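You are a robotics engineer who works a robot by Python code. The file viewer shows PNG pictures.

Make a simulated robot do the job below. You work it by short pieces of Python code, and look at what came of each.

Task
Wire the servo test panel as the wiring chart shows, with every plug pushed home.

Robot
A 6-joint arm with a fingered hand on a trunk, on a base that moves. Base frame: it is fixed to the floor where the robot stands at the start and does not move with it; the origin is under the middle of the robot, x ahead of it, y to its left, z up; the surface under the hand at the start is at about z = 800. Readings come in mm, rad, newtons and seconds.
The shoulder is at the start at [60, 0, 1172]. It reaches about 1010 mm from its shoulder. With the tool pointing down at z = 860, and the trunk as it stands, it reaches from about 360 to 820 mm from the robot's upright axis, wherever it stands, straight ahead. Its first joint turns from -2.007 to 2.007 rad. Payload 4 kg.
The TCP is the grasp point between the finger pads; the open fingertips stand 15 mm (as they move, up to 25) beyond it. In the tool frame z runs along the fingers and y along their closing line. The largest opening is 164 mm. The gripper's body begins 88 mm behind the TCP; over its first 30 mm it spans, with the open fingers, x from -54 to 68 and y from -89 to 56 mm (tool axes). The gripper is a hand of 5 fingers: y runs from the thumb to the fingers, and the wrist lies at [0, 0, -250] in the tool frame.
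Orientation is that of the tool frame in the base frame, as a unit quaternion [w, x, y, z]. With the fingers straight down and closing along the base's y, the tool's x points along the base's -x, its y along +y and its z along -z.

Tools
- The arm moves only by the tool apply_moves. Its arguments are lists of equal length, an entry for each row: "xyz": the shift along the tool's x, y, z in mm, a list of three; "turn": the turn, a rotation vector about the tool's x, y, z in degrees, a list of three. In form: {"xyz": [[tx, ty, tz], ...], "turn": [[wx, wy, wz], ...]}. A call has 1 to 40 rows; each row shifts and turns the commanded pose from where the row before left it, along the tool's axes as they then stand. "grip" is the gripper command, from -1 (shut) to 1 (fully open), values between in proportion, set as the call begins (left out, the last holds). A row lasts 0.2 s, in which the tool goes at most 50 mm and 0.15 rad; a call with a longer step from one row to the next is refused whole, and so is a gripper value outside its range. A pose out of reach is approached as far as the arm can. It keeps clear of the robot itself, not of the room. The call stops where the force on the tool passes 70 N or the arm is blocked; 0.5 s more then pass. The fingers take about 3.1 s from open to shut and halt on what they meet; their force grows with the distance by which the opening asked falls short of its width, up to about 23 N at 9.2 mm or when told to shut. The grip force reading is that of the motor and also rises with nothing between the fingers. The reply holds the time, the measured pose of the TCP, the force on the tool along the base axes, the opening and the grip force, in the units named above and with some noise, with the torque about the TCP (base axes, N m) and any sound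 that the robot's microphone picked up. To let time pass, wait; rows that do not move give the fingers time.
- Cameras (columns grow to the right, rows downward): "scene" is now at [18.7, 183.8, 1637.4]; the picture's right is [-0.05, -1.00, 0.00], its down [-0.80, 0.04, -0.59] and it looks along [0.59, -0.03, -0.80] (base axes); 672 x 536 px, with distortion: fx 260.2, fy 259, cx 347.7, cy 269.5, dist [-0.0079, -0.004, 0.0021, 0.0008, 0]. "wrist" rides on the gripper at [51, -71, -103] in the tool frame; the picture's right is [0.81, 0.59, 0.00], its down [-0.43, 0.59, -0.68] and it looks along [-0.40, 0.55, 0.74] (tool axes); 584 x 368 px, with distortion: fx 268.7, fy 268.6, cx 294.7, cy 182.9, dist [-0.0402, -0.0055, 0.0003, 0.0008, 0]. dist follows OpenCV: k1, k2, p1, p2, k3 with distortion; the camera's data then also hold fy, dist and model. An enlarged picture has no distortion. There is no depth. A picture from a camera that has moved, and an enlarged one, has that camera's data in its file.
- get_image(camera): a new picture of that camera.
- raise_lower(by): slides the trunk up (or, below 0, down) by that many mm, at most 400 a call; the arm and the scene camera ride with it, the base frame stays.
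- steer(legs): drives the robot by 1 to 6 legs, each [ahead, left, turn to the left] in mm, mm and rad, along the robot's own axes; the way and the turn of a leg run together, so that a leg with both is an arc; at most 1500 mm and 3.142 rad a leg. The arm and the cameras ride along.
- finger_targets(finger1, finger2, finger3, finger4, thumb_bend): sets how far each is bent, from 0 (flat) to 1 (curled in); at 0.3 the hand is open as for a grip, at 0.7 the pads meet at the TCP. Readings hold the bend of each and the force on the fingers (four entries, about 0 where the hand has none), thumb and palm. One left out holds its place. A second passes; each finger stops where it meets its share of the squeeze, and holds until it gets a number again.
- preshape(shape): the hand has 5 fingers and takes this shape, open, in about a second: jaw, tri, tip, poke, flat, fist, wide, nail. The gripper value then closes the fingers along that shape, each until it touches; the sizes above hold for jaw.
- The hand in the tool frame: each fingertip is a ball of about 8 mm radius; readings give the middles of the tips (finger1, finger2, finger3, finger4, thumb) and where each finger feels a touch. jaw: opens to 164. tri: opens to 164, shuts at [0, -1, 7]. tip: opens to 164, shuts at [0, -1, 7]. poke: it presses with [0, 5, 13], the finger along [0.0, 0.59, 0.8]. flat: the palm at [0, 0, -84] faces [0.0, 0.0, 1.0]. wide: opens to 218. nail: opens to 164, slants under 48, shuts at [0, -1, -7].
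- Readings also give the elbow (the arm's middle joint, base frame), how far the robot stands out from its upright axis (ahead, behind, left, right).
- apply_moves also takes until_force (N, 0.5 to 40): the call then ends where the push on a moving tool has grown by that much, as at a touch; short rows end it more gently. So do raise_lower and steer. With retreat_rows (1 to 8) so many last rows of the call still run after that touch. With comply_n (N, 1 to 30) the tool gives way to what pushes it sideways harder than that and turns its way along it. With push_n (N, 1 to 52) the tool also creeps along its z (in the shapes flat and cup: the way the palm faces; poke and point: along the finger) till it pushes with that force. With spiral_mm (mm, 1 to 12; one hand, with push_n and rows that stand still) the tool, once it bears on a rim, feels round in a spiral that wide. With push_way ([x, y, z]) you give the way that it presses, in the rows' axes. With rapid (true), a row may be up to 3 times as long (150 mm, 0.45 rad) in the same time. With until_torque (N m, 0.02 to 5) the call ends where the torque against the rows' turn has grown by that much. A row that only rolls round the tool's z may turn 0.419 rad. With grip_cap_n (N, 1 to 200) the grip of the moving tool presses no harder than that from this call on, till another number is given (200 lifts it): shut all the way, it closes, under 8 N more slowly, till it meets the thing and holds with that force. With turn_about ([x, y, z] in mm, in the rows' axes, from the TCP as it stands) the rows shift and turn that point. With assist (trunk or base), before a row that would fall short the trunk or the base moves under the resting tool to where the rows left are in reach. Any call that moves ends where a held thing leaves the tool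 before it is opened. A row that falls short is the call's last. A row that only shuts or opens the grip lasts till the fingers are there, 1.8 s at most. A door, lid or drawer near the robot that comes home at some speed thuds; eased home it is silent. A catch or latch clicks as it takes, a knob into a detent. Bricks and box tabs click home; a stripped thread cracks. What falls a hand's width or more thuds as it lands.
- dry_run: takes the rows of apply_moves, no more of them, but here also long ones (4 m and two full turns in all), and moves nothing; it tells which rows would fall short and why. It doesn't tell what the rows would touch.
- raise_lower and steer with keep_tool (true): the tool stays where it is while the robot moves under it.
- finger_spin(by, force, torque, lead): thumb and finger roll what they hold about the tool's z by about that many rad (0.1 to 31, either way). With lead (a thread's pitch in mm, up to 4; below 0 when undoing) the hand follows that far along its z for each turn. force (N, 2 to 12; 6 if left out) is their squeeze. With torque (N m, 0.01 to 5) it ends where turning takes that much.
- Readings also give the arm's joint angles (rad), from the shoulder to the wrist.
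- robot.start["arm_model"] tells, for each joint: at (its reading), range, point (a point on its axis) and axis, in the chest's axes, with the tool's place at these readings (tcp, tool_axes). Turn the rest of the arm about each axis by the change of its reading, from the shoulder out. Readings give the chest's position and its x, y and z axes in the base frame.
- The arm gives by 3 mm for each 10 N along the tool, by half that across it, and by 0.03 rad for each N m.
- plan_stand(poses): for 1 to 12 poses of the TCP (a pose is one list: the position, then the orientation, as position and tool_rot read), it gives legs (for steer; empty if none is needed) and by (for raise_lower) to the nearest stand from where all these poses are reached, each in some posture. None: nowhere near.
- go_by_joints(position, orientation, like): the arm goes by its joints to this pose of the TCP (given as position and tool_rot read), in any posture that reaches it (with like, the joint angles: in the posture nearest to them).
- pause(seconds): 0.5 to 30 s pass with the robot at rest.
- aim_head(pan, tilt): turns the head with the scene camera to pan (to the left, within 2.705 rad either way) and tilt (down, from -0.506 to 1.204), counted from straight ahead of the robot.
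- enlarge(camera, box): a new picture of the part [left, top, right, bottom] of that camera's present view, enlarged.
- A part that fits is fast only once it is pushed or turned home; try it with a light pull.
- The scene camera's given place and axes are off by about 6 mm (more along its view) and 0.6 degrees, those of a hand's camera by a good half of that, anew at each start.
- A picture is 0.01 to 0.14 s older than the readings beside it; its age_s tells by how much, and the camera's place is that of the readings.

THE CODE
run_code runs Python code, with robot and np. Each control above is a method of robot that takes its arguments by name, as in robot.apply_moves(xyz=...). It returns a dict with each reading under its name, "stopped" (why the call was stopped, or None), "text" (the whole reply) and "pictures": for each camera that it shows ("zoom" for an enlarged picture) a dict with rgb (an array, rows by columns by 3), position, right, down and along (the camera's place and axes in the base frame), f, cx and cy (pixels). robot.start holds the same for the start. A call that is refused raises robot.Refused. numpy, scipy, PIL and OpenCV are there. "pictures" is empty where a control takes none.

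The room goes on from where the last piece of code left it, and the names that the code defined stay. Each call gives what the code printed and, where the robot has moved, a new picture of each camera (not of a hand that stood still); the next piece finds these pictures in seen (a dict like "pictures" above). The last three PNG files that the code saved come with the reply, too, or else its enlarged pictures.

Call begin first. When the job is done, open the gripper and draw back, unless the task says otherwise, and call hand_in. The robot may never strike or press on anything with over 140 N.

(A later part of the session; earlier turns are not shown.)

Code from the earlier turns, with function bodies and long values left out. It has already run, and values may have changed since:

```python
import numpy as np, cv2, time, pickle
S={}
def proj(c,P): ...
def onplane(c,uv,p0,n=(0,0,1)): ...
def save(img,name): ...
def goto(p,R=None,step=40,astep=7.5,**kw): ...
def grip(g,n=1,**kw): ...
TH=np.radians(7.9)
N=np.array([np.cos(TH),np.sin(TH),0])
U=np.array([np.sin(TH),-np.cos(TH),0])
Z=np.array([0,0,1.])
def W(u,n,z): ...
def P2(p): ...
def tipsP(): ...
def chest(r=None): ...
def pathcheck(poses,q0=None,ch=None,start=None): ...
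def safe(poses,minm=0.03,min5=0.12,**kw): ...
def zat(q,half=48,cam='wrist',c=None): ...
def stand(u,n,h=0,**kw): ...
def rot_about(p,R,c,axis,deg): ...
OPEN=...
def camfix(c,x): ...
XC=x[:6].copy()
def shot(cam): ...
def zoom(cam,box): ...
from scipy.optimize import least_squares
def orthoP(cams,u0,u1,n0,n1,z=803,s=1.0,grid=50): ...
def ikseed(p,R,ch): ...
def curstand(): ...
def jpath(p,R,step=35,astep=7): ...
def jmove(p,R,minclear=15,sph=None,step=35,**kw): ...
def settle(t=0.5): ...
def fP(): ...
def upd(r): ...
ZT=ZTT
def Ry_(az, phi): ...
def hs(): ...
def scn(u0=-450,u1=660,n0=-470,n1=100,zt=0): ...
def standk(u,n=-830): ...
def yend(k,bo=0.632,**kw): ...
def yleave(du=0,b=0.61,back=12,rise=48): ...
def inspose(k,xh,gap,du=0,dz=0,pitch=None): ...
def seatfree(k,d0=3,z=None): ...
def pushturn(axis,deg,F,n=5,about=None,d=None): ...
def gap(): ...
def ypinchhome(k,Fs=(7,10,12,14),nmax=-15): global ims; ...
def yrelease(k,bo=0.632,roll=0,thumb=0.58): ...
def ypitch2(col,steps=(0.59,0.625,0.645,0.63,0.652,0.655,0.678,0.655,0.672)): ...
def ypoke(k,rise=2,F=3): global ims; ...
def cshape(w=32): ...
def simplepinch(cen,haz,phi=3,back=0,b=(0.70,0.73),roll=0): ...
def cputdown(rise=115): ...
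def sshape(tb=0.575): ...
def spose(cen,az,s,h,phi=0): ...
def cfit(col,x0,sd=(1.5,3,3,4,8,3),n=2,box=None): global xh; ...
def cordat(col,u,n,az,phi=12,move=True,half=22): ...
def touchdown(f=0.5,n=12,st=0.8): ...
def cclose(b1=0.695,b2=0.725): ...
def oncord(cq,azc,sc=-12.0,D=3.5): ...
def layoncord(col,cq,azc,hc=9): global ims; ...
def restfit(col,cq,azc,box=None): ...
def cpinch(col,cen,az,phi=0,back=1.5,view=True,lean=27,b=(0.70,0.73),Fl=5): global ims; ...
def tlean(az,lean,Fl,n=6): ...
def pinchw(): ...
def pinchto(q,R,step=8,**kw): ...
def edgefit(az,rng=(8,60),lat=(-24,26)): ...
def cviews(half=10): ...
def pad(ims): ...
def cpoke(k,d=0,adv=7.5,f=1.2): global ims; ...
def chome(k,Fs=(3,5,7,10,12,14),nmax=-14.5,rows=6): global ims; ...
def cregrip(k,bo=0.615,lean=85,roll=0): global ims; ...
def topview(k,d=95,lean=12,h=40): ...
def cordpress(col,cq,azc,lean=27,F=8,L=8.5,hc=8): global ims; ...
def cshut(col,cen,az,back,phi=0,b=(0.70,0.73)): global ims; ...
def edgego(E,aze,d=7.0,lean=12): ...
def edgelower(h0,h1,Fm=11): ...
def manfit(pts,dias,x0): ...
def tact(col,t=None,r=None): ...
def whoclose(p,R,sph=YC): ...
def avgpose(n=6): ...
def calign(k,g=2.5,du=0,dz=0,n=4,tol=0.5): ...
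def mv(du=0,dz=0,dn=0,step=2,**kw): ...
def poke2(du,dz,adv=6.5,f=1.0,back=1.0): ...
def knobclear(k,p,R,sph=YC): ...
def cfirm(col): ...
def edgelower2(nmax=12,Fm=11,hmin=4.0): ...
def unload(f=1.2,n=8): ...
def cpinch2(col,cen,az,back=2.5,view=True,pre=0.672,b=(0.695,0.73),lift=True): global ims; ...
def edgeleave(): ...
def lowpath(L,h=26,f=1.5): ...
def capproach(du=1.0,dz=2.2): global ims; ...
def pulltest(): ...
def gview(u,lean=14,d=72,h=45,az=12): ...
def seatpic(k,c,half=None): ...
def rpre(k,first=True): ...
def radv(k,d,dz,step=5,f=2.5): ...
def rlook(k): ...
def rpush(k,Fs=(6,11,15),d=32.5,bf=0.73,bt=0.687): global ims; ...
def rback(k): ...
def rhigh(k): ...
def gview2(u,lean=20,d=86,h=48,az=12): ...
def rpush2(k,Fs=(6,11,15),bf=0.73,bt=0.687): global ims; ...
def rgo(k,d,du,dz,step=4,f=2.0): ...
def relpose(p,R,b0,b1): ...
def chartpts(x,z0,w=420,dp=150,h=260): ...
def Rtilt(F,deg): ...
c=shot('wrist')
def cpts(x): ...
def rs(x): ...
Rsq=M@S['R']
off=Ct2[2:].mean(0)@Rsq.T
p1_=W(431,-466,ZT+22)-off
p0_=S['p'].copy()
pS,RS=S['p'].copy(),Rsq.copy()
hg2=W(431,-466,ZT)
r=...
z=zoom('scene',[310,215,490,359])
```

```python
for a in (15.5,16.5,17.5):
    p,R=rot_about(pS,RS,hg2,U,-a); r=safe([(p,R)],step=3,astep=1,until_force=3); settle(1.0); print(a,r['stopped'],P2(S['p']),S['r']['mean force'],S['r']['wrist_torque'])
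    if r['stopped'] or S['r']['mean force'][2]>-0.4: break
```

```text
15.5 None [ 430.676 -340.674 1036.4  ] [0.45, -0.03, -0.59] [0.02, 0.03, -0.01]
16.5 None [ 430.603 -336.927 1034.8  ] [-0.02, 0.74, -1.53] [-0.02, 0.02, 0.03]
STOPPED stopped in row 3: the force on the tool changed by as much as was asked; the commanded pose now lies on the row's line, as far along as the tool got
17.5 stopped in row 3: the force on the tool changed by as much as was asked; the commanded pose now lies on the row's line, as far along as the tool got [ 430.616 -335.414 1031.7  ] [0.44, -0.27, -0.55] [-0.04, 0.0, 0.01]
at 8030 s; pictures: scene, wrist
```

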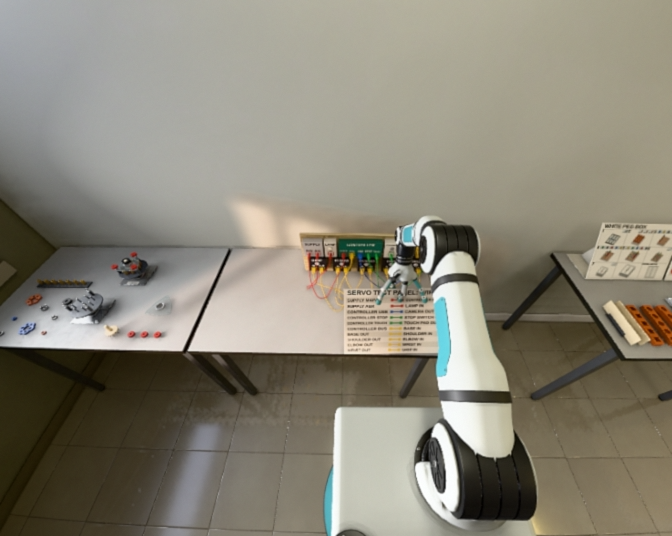

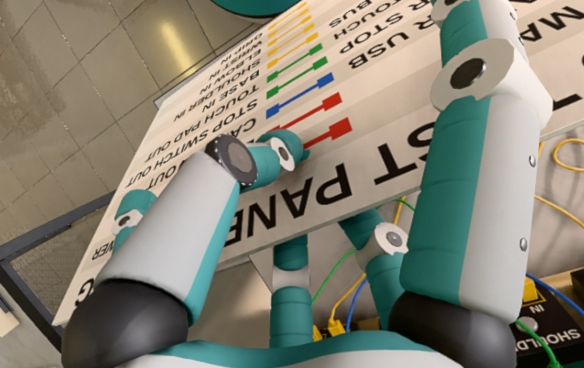

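```python
r=grip(-0.28,n=1); settle(1.0); print(S['r']['mean force'],S['r']['width'],hs())
upb=N*np.sin(np.radians(30))+Z*np.cos(np.radians(30))
r=safe([(S['p']+upb*62,Rtilt(N,16))],step=6,astep=2,until_force=2); settle(); print(r['stopped'],P2(S['p']))
r=safe([(S['p']+Z*70,Rtilt(N,4))],step=15,until_force=3); settle(); print(r['stopped'],P2(S['p']))
```

```text
[-0.09, -0.22, -0.15] 59.2 b[0.0, 0.56, 0.56, 0.07, 0.56] f[0.0, 0.0, 0.0, 0.1, 0.0] tips[[110.6, -35.6, -8.7], [21.5, 29.6, 7.0], [-22.6, 29.9, 5.8], [-108.1, -35.6, -7.1], [0.0, -38.0, 7.6]] touch[None, None, None, None, None]
None [ 431.546 -304.739 1086.5  ]
None [ 430.712 -305.63  1155.8  ]
at 8041 s; pictures: scene, wrist
```

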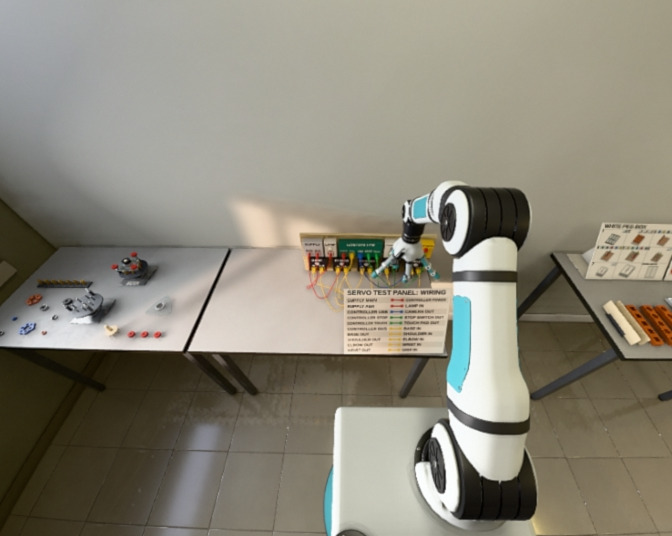

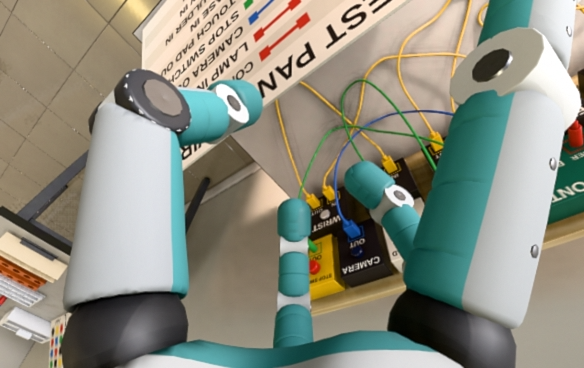

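```python
r=upd(robot.steer(legs=[[80.0,0,0]])); print(curstand())
r=safe([(W(400,-120,1190),Rtilt(N,8))],step=20,until_force=3); settle(); print(r['stopped'],P2(S['p']),S['r']['joint angles'])
c=shot('wrist'); save(cv2.resize(np.ascontiguousarray(c['rgb']),None,fx=2,fy=2,interpolation=cv2.INTER_CUBIC),'w.png')
z=zat(W(505,-270,ZT),60,c=c); save(z['rgb'],'b.png')
save(orthoP([c],100,700,-400,0,ZT+3,1.6),'a.png')
```

```text
(np.float64(424.5145277394193), np.float64(-878.8711827743189), np.float64(0.011689365872144197), 1400.6)
Traceback (most recent call last):
  File "code602", line 2, in <module>
    r=safe([(W(400,-120,1190),Rtilt(N,8))],step=20,until_force=3); settle(); print(r['stopped'],P2(S['p']),S['r']['joint angles'])
  File "code19", line 3, in safe
    if m<minm or m5<min5: raise Exception(f'path bad: margin {m} j5 {m5} q {q}')
                          ^^^^^^^^^^^^^^^^^^^^^^^^^^^^^^^^^^^^^^^^^^^^^^^^^^^^^^
Exception: path bad: margin 0.02 j5 1.08 q [-0.023  1.1    0.     0.784  0.005  1.396  0.034]
at 8042 s; pictures: scene, wrist
```

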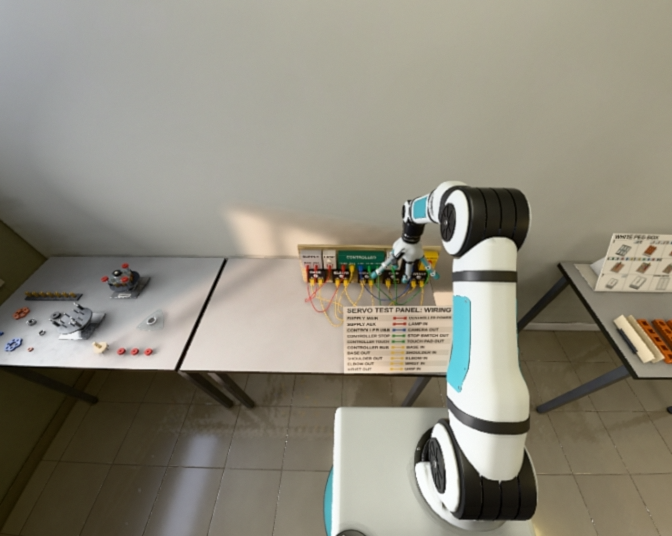

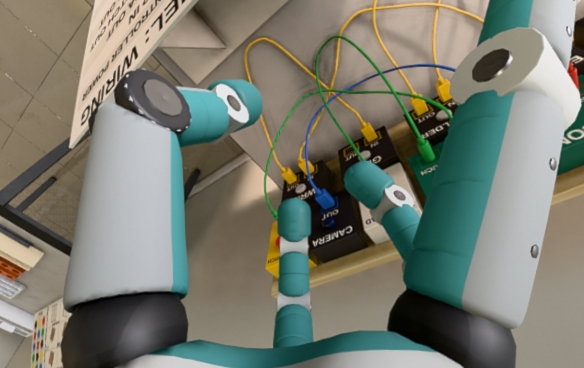

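```python
c=shot('wrist'); z=zoom('wrist',[150,0,350,126]); save(cv2.resize(np.ascontiguousarray(z['rgb']),None,fx=2,fy=2,interpolation=cv2.INTER_CUBIC),'b.png')
z=camfix(z,XC) if False else z
save(orthoP([c],100,700,-400,0,ZT+3,1.8),'a.png'); print(P2(c['position']))
```

```text
[ 377.714 -285.343 1261.3  ]
at 8042 s; pictures: b.png, a.png
```

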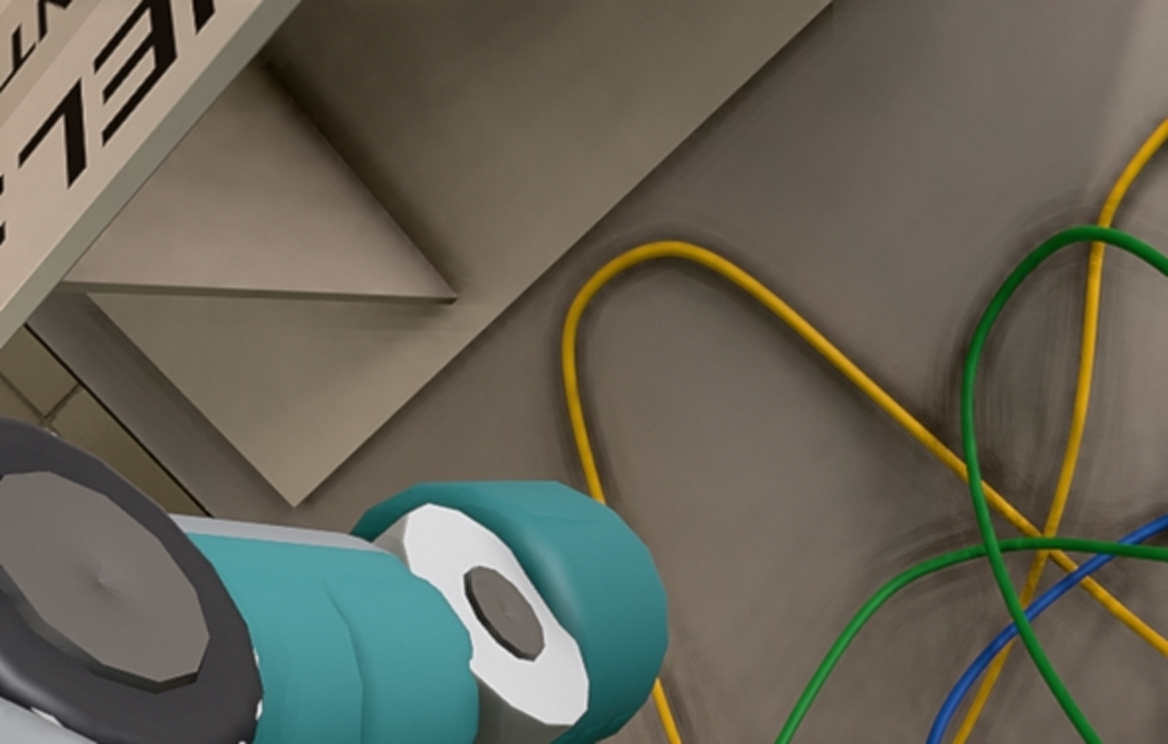

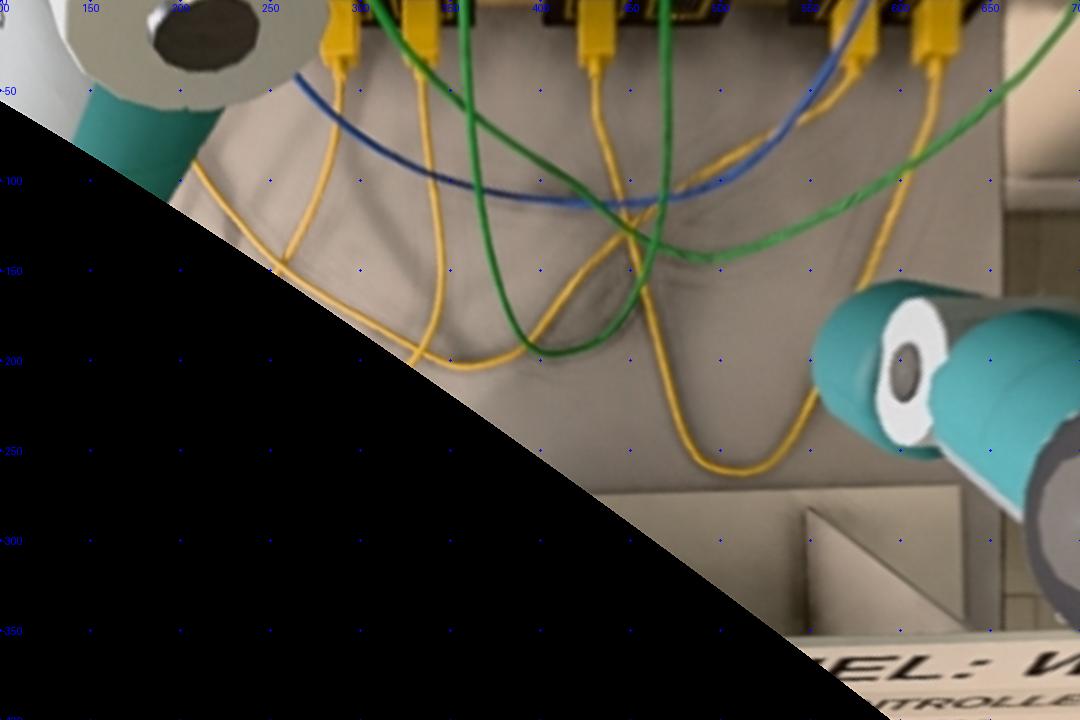

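```python
st0=robot.start['pictures']['scene']
save(orthoP([st0],-50,660,-500,50,ZT+1,1.8,grid=50),'a.png')
im=cv2.resize(np.ascontiguousarray(st0['rgb'][170:350,310:520]),None,fx=6,fy=6,interpolation=cv2.INTER_CUBIC); save(im,'b.png')
z=zoom('scene',[330,290,460,394]); CZ=z; save(cv2.resize(np.ascontiguousarray(z['rgb']),None,fx=2,fy=2,interpolation=cv2.INTER_CUBIC),'s.png')
```

```text
at 8042 s; pictures: a.png, b.png, s.png
```

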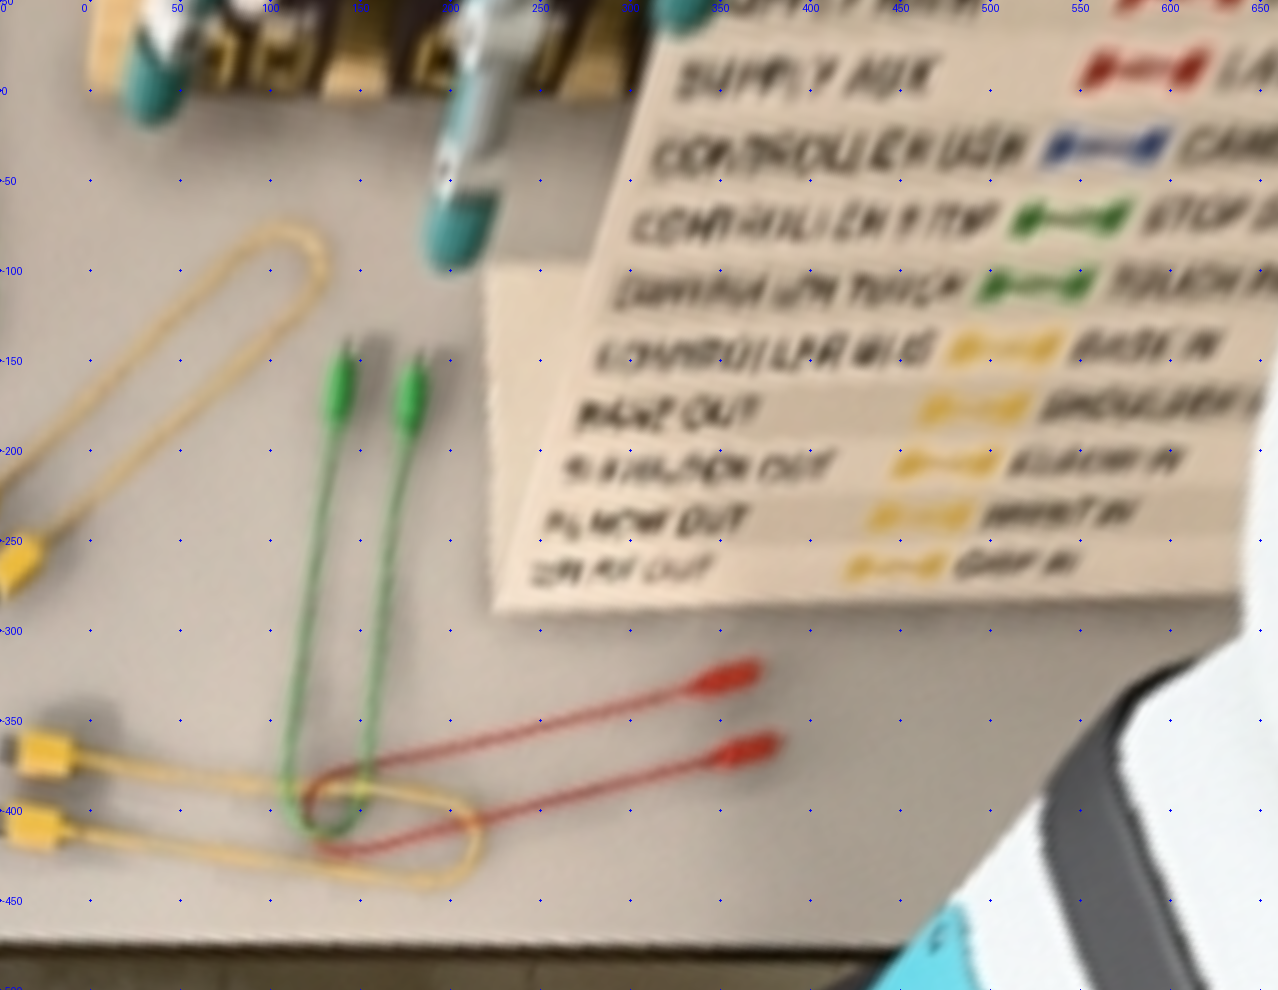

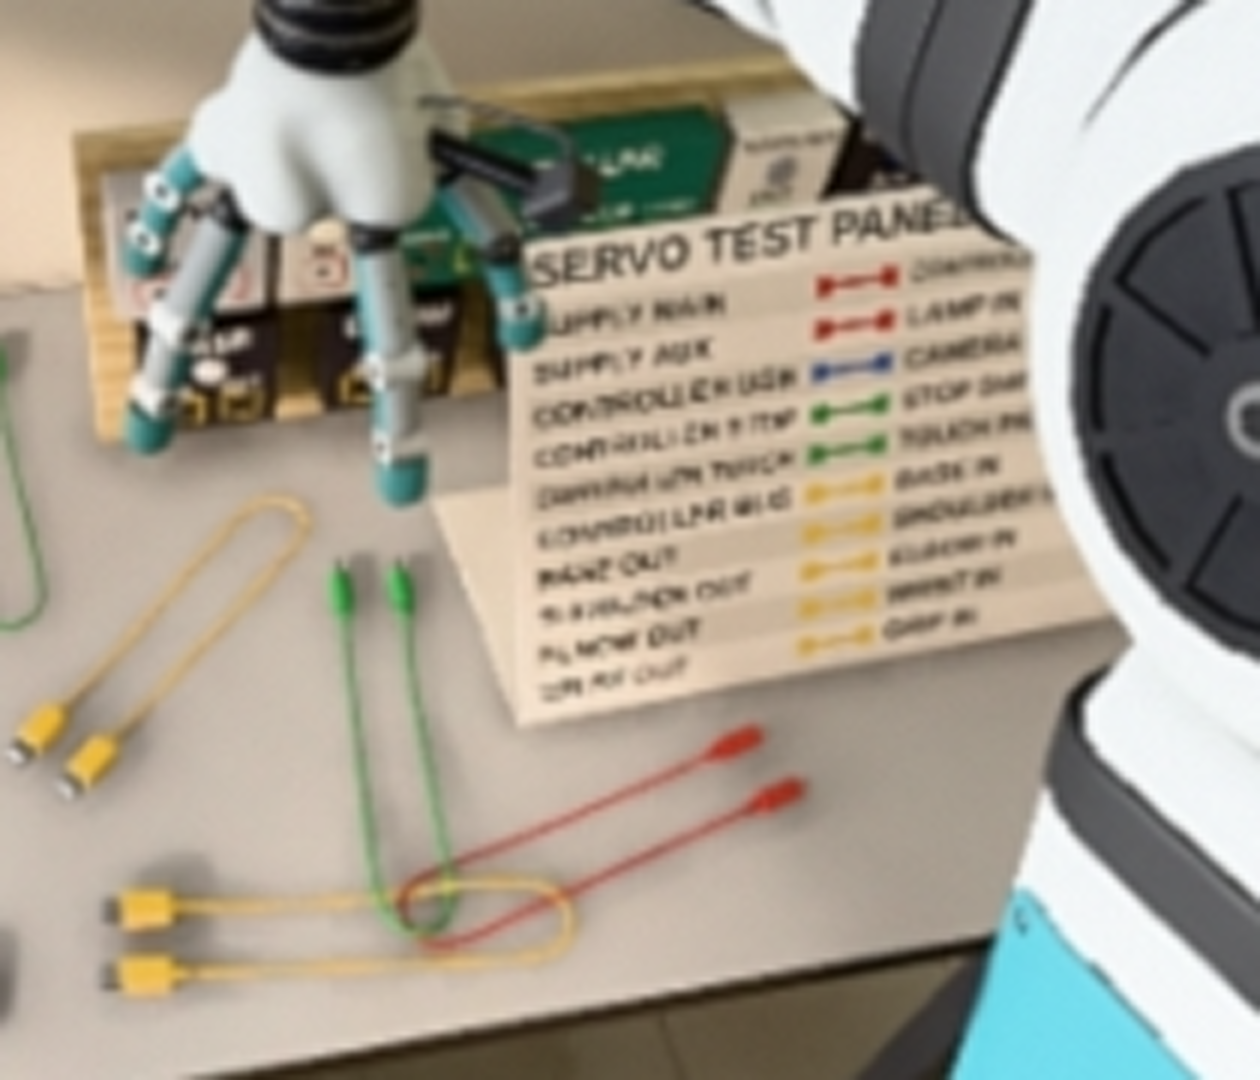

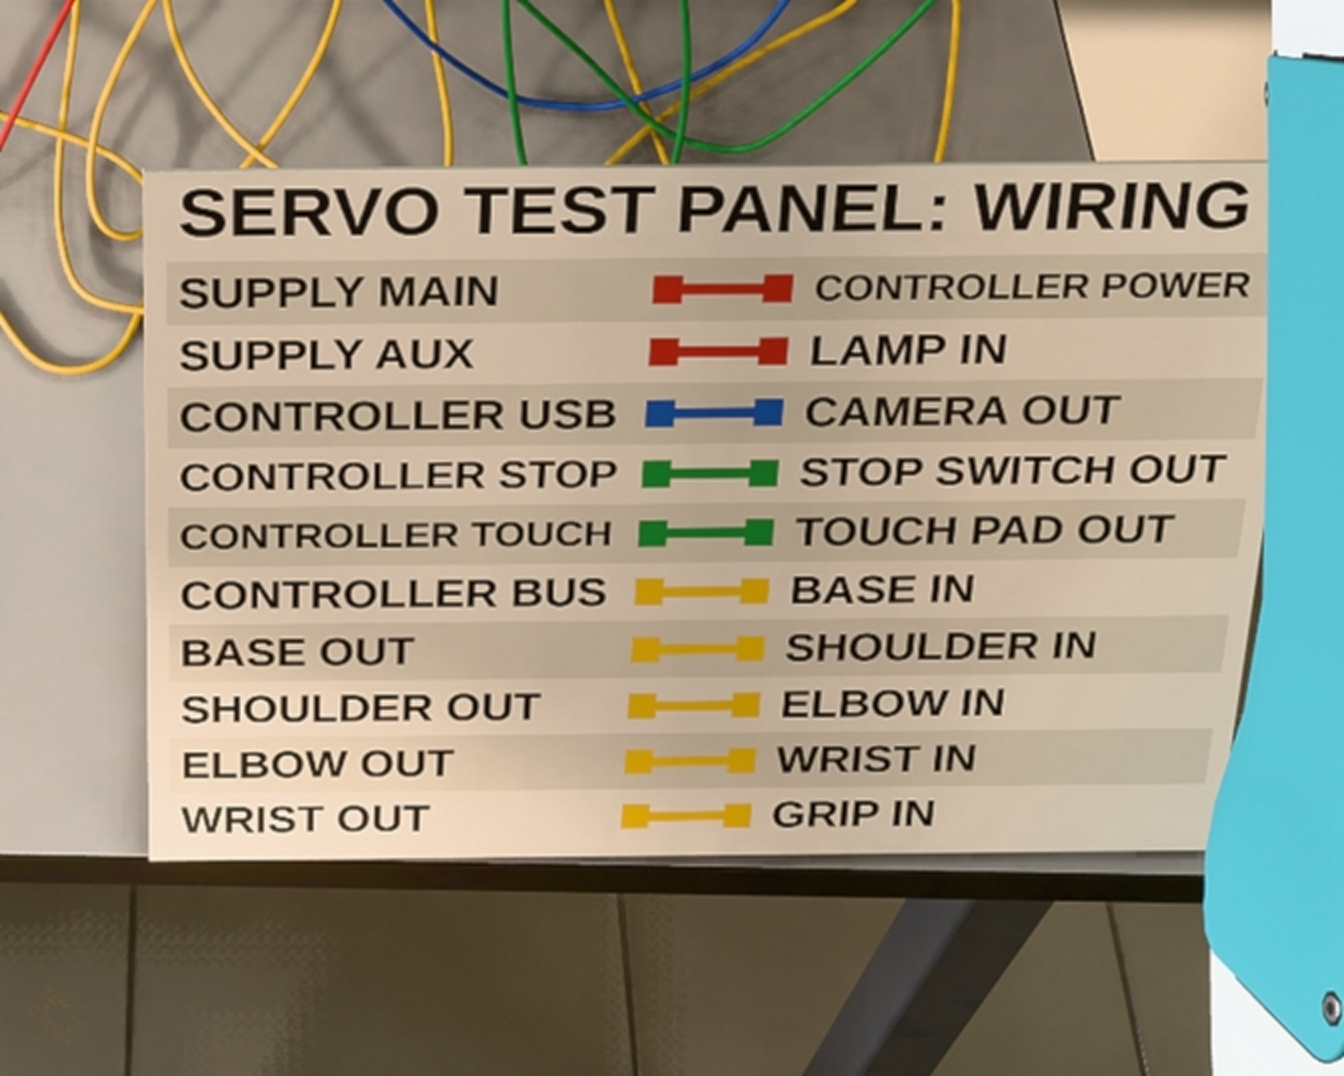

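```python
uvs=np.array([(143,172),(149,861),(1203,849)])/2-0.25
pBL=P2(np.ravel(onplane(CZ,uvs[1],ZT+1))); pB2=P2(np.ravel(onplane(CZ,uvs[2],ZT+1))); pe=P2(np.ravel(onplane(CZ,(50,427),ZT))); pe2=P2(np.ravel(onplane(CZ,(595,437.5),ZT))); print(pBL,pB2,pe,pe2)
r=safe([(S['p']+Z*110-N*90,Rtilt(N,0))],step=20,until_force=3); print(r['stopped'],P2(S['p']))
r=stand(165,-1170,0); print(r['stopped'],curstand(),P2(S['p']))
upd(robot.preshape(shape='jaw')); grip(1.0); settle(); print(hs())
tg=W(433,-620,1180); 
ps,Rs=jpath(tg,Ry_(10,25)); print(np.round([P2(p) for p in ps])[::4], ikseed(tg,Ry_(10,25),chest()))
```

```text
[ 221.8   -475.124  800.7  ] [ 638.582 -465.719  800.7  ] [ 202.564 -472.464  799.7  ] [ 631.577 -475.73   799.7  ]
None [ 429.84  -313.183 1266.3  ]
None (np.float64(164.30772889695703), np.float64(-1158.7128377082443), np.float64(-0.004310634127855789), 1401.2) [ 173.892 -597.165 1266.7  ]
b[0.3, 0.3, 0.3, 0.3, 0.31] f[0.1, 0.0, 0.1, 0.0, 0.1] tips[[85.0, -28.1, 6.2], [51.9, 71.9, 7.0], [-52.7, 72.8, 6.6], [-85.6, -27.4, 6.3], [0.8, -90.4, 5.7]] touch[None, None, None, None, None]
[[ 181. -596. 1262.]
 [ 211. -591. 1245.]
 [ 246. -587. 1231.]
 [ 286. -586. 1217.]
 [ 331. -590. 1205.]
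 [ 381. -601. 1193.]
 [ 433. -620. 1180.]] [0.653 0.457 0.    2.02  0.751 0.474 1.669]
at 8053 s; pictures: scene, wrist
```

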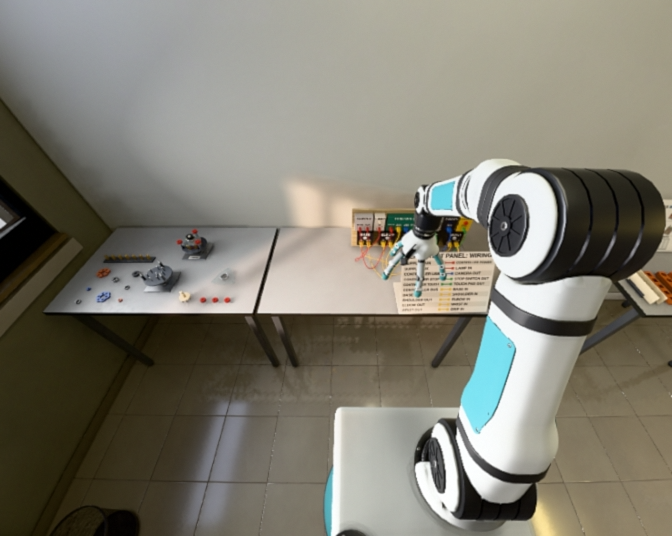

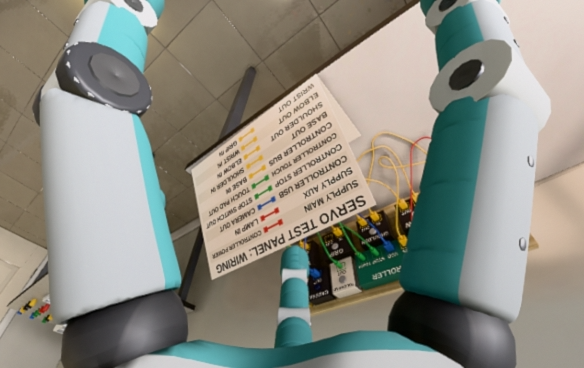

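```python
r=jmove(W(433,-610,1290),Ry_(10,25),sph=OPEN); settle(); print(P2(S['p']),S['r']['joint angles'])
r=upd(robot.raise_lower(by=-290.0)); print(r['stopped'],curstand(),P2(S['p']))
RP=Ry_(0,75)
L=[(W(433,-600,980),Ry_(0,55)),(W(433,-530,915),RP),(W(433,-500,907),RP),(W(433,-290,907),RP)]
for i in range(1,5): print(pathcheck(L[:i]))
```

```text
[ 434.596 -610.617 1287.9  ] [0.646, 0.271, 0.0, 1.951, 0.52, 0.675, 1.95]
None (np.float64(164.20872567137508), np.float64(-1158.6987536277143), np.float64(-0.004310634127855789), 1114.1) [ 435.106 -612.003  999.   ]
(array([0.737, 0.301, 0.   , 2.257, 1.903, 0.622, 0.687]), 0.31, 0.51)
(array([0.684, 0.722, 0.   , 2.111, 2.374, 1.077, 0.219]), 0.31, 0.51)
(array([0.641, 0.772, 0.   , 2.028, 2.408, 1.044, 0.233]), 0.31, 0.51)
(array([0.439, 1.075, 0.   , 1.339, 2.433, 0.685, 0.464]), 0.31, 0.51)
at 8064 s; pictures: scene, wrist
```

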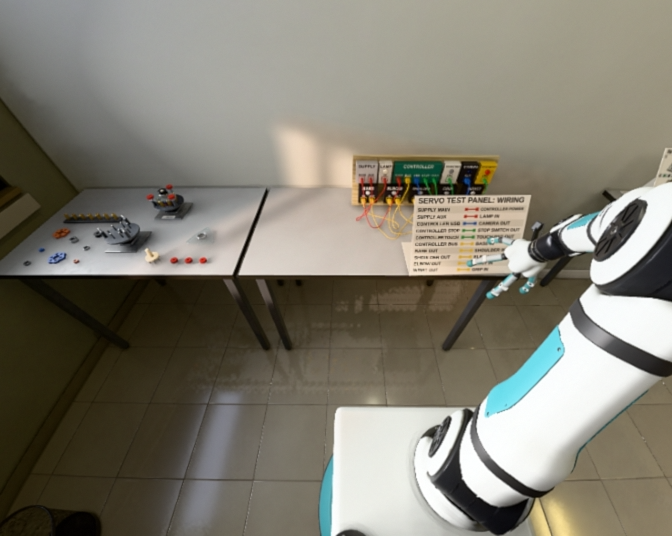

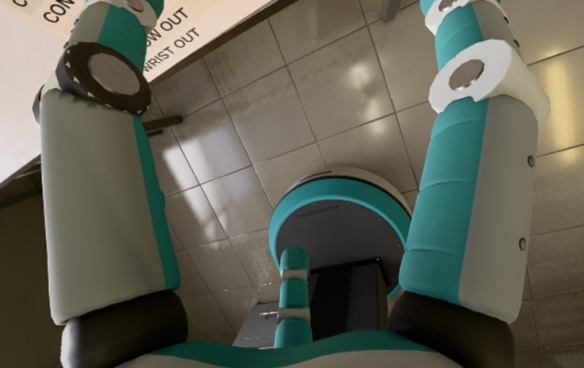

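```python
r=safe(L[:2],step=20,until_force=4); r=safe([(W(433,-465,907),RP)],step=8,until_force=3); settle(); print(r['stopped'],P2(S['p']),fP(),np.round(tipsP()) if callable(tipsP) else '')
ims=[]
def slide(n1,du=0,f=6):
    r=safe([(W(433+du,n1,907),RP)],step=3,until_force=f); fe=(np.array(r['ft_force'])@np.c_[U,Z,N]).round(1); settle(1.0)
    print(n1,r['stopped'],P2(S['p']).round(1),fe,fP(),S['r']['finger forces']); ims.append(scn(0,660,-480,0,260)); return not r['stopped']
slide(-410)
save(cv2.resize(np.ascontiguousarray(ims[-1]),None,fx=2,fy=2,interpolation=cv2.INTER_CUBIC),'s.png')
```

```text
None [ 432.108 -466.935  906.6  ] [ 0.1 -0.   0.4] [[ 517. -454.  932.]
 [ 484. -479.  835.]
 [ 379. -479.  835.]
 [ 347. -454.  932.]
 [ 433. -438.  992.]]
-410 None [ 433.8 -408.6  906.2] [ 0.2  1.4 -1.3] [ 0.6  0.9 -1.1] [0.0, 0.3, 0.2, 0.0, 0.0, 0.0]
at 8078 s; pictures: scene, wrist, s.png
```

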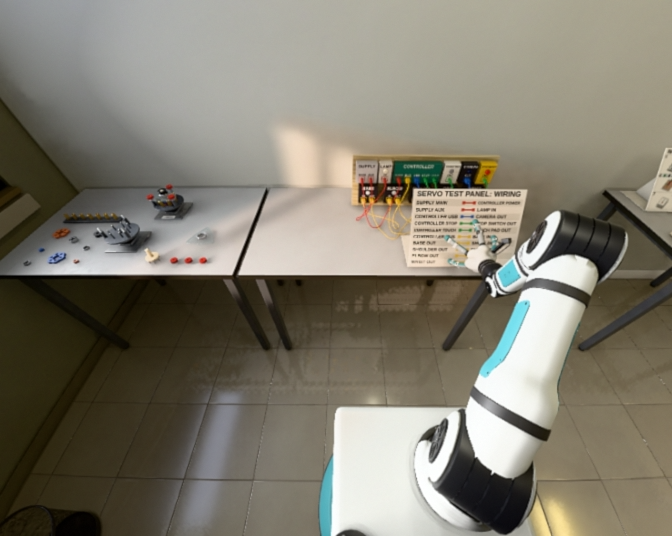

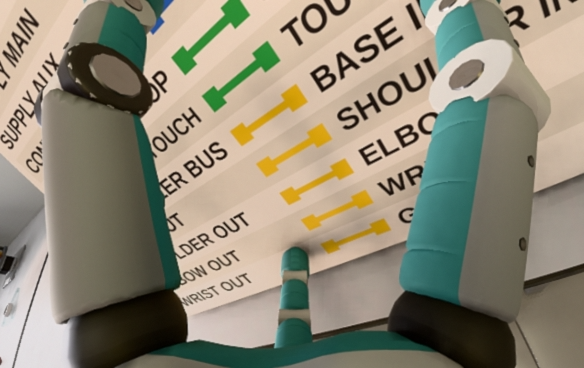

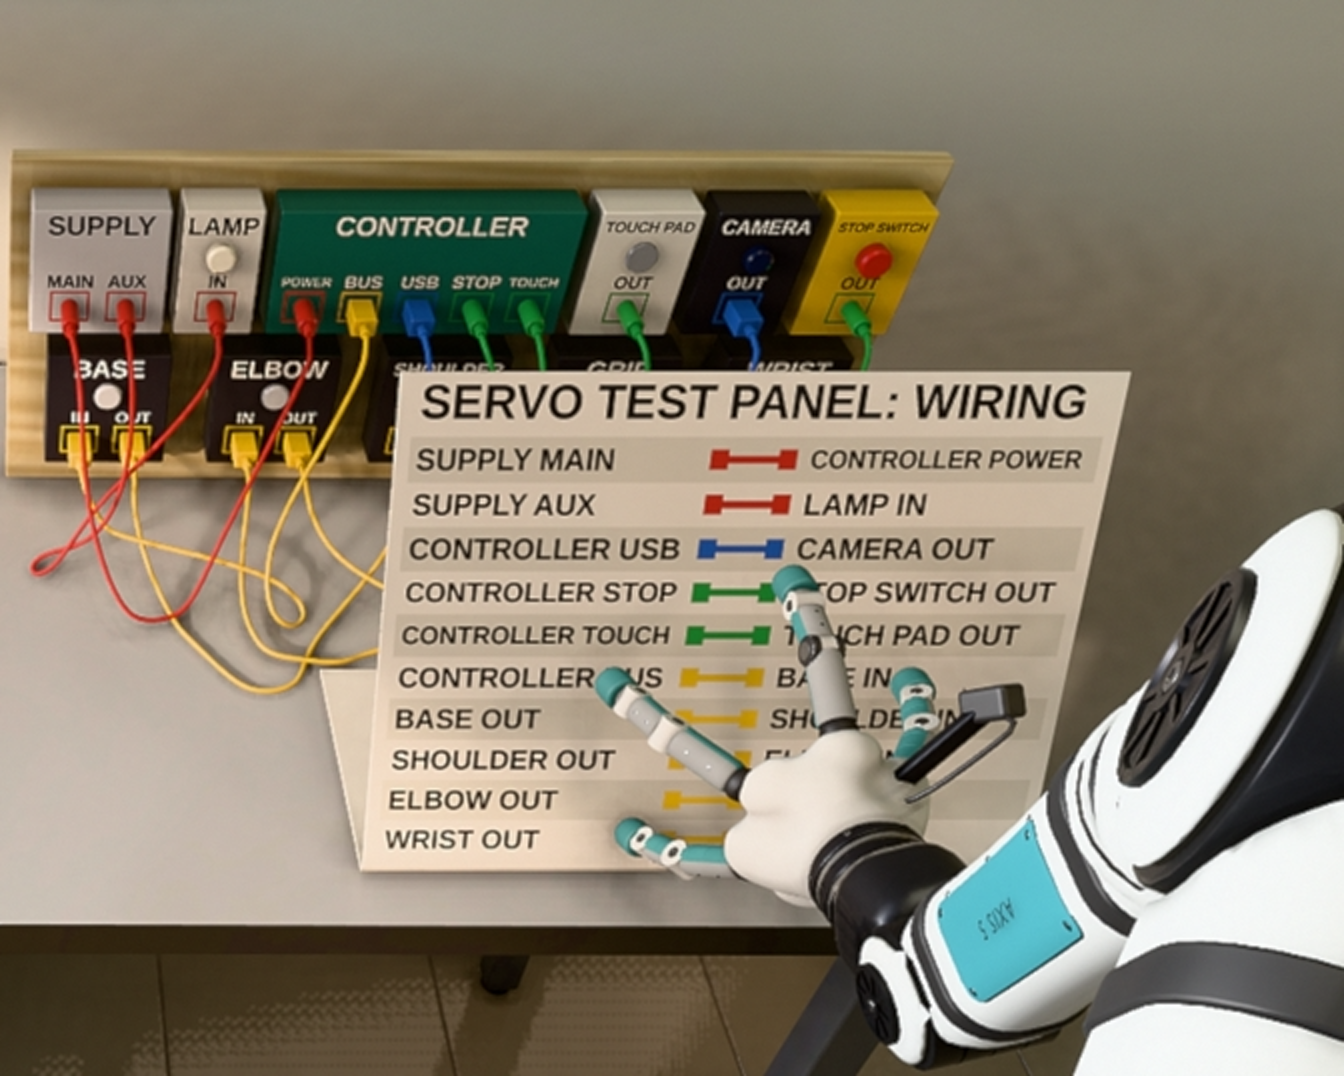

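```python
ims=[]
ok=slide(-375,f=3.5); ok=ok and slide(-345,f=3.5)
save(cv2.resize(np.ascontiguousarray(ims[-1]),None,fx=2,fy=2,interpolation=cv2.INTER_CUBIC),'s.png')
```

```text
-375 None [ 430.3 -375.8  907.3] [ 1.2  1.  -1.3] [ 0.2  0.6 -1.3] [0.1, 0.0, 1.4, 0.1, 0.1, 0.0]
-345 None [ 435.  -345.4  907. ] [-0.6  2.7 -2.7] [-0.4  2.9 -2.4] [0.1, 1.1, 2.2, 0.0, 0.0, 0.1]
at 8086 s; pictures: scene, wrist, s.png
```

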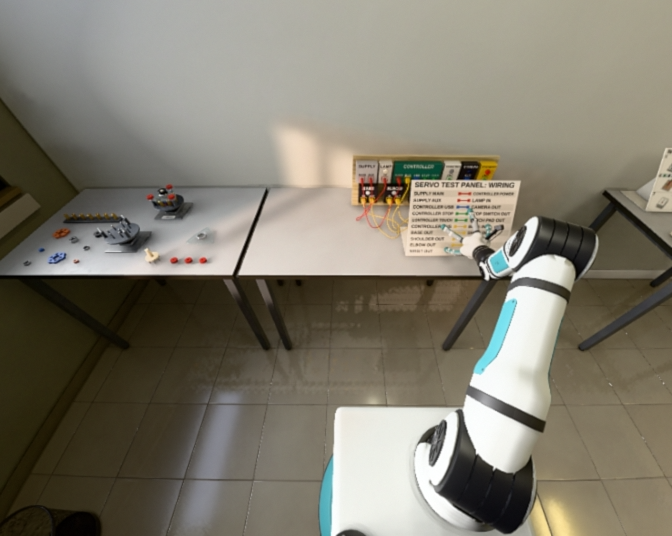

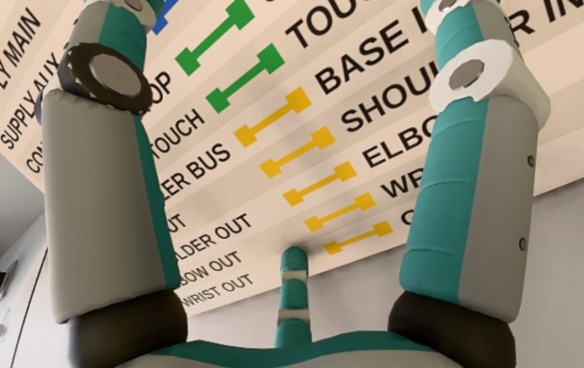

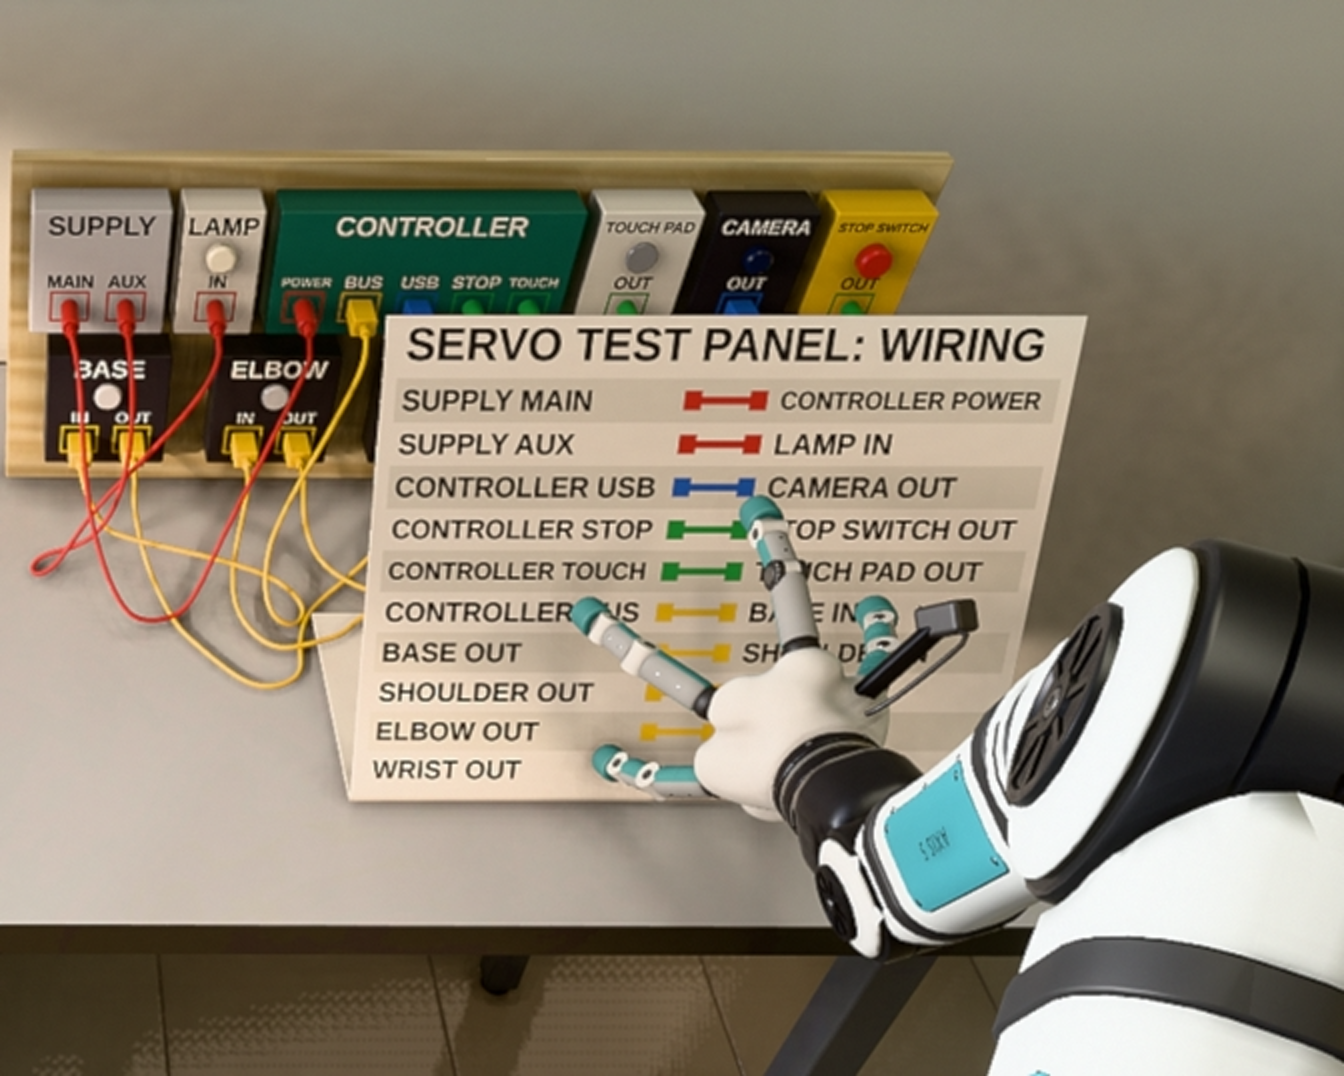

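```python
ims=[]
ok=slide(-320,f=3.5); ok=ok and slide(-298,f=3.5)
z=zoom('scene',[385,160,535,280]); CZ=z
im=np.ascontiguousarray(z['rgb']).copy()
x0_=np.r_[W(434,-285,0)[:2],TH+np.radians(1.3)]
for uv in proj(z,chartpts(x0_,ZT+1,421,153,259)): cv2.circle(im,(int(uv[0]),int(uv[1])),3,(255,0,255),1)
save(cv2.resize(im,None,fx=2,fy=2,interpolation=cv2.INTER_CUBIC),'s.png')
```

```text
-320 None [ 433.2 -319.   906.8] [ 0.8  1.2 -0.9] [-0.   0.7 -1.7] [0.0, 0.5, 1.3, 0.0, 0.1, 0.0]
-298 None [ 434.5 -298.7  907.1] [ 0.2  1.8 -3.3] [-0.3  1.7 -1.7] [0.0, 1.7, 0.1, 0.0, 0.1, 0.0]
at 8092 s; pictures: scene, wrist, s.png
```

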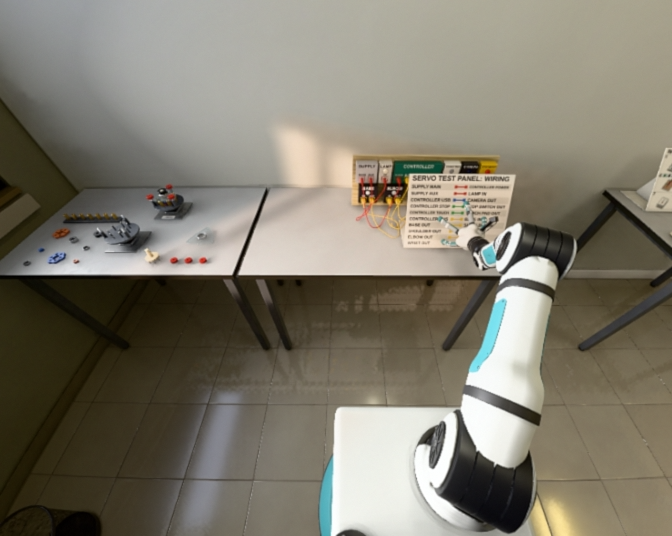

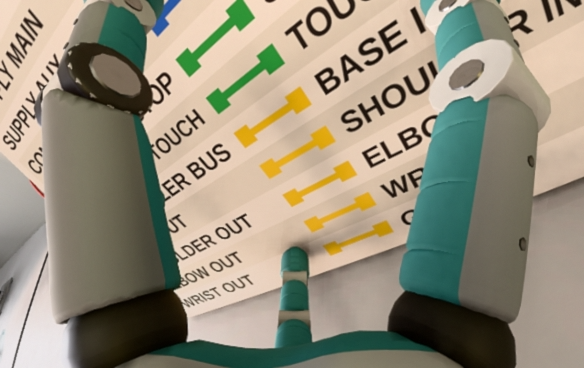

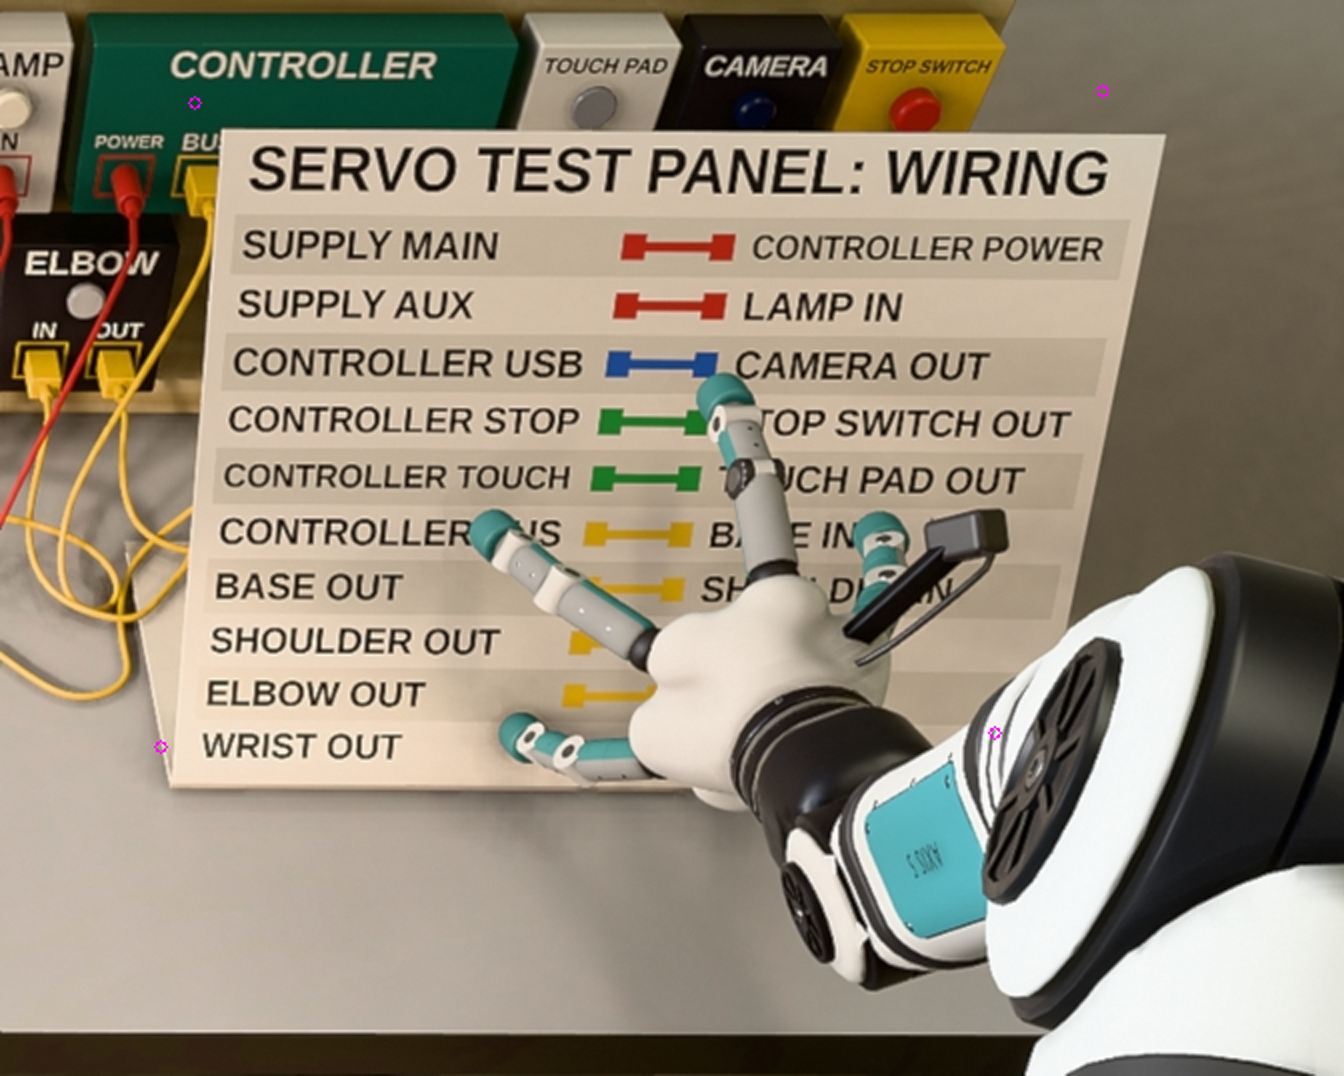

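```python
def chartfit(z,uvs,idx):
    s_=least_squares(lambda x:(proj(z,chartpts(x,ZT+1,421,153,259))[idx]-uvs).ravel(),x0_); p=P2(np.r_[s_.x[:2],0])
    print('front-edge middle',p[:2].round(1),'yaw',np.degrees(s_.x[2]-TH).round(1),'res',np.abs(s_.fun).max().round(1),'offset',(p[:2]-[434,-285]).round(1)); return s_.x
chartfit(CZ,np.array([(223,129),(1166,135),(171,787)])/2-0.25,[0,1,2])
print('table edge',P2(np.ravel(onplane(CZ,(150,516),ZT))),P2(np.ravel(onplane(CZ,(450,517),ZT))))
print('TL,TR,BL',[P2(np.ravel(onplane(CZ,uv,zz_))).round(1) for uv,zz_ in [((111.3,64.3),1060),((582.8,67.3),1060),((85.3,393.3),ZT+1)]])
```

```text
front-edge middle [ 436.7 -318.9] yaw -1.1 res 2.2 offset [  2.7 -33.9]
table edge [ 259.999 -474.753  799.7  ] [ 527.874 -476.598  799.7  ]
TL,TR,BL [array([ 228.9, -160. , 1060. ]), array([ 652.9, -166.5, 1060. ]), array([ 224.6, -318.1,  800.7])]
at 8092 s; pictures: none, as the robot has not moved
```

```python
ims=[]
ok=slide(-292,f=4)
r=safe([(W(433,-330,911),RP)],step=4,until_force=3); r=safe([(W(433,-470,960),RP)],step=15,until_force=4); settle(3.0); print(P2(S['p']),fP())
r=safe([(W(433,-560,1020),Ry_(0,55)),(W(433,-560,1130),Ry_(10,25))],step=20,until_force=4); settle(); print(r['stopped'],P2(S['p']))
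z=zoom('scene',[385,160,535,280]); CZ=z
im=np.ascontiguousarray(z['rgb']).copy()
for uv in proj(z,chartpts(x0_,ZT+1,421,153,259)): cv2.circle(im,(int(uv[0]),int(uv[1])),3,(255,0,255),1)
save(cv2.resize(im,None,fx=2,fy=2,interpolation=cv2.INTER_CUBIC),'s.png')
```

```text
-292 None [ 431.3 -291.5  906.2] [ 0.1  1.3 -1.7] [ 0.1  1.9 -1.8] [0.1, 3.1, 0.0, 0.0, 0.0, 0.0]
[ 434.543 -471.119  960.9  ] [-0.1  0.1  0. ]
None [ 431.114 -557.699 1130.6  ]
at 8116 s; pictures: scene, wrist, s.png
```

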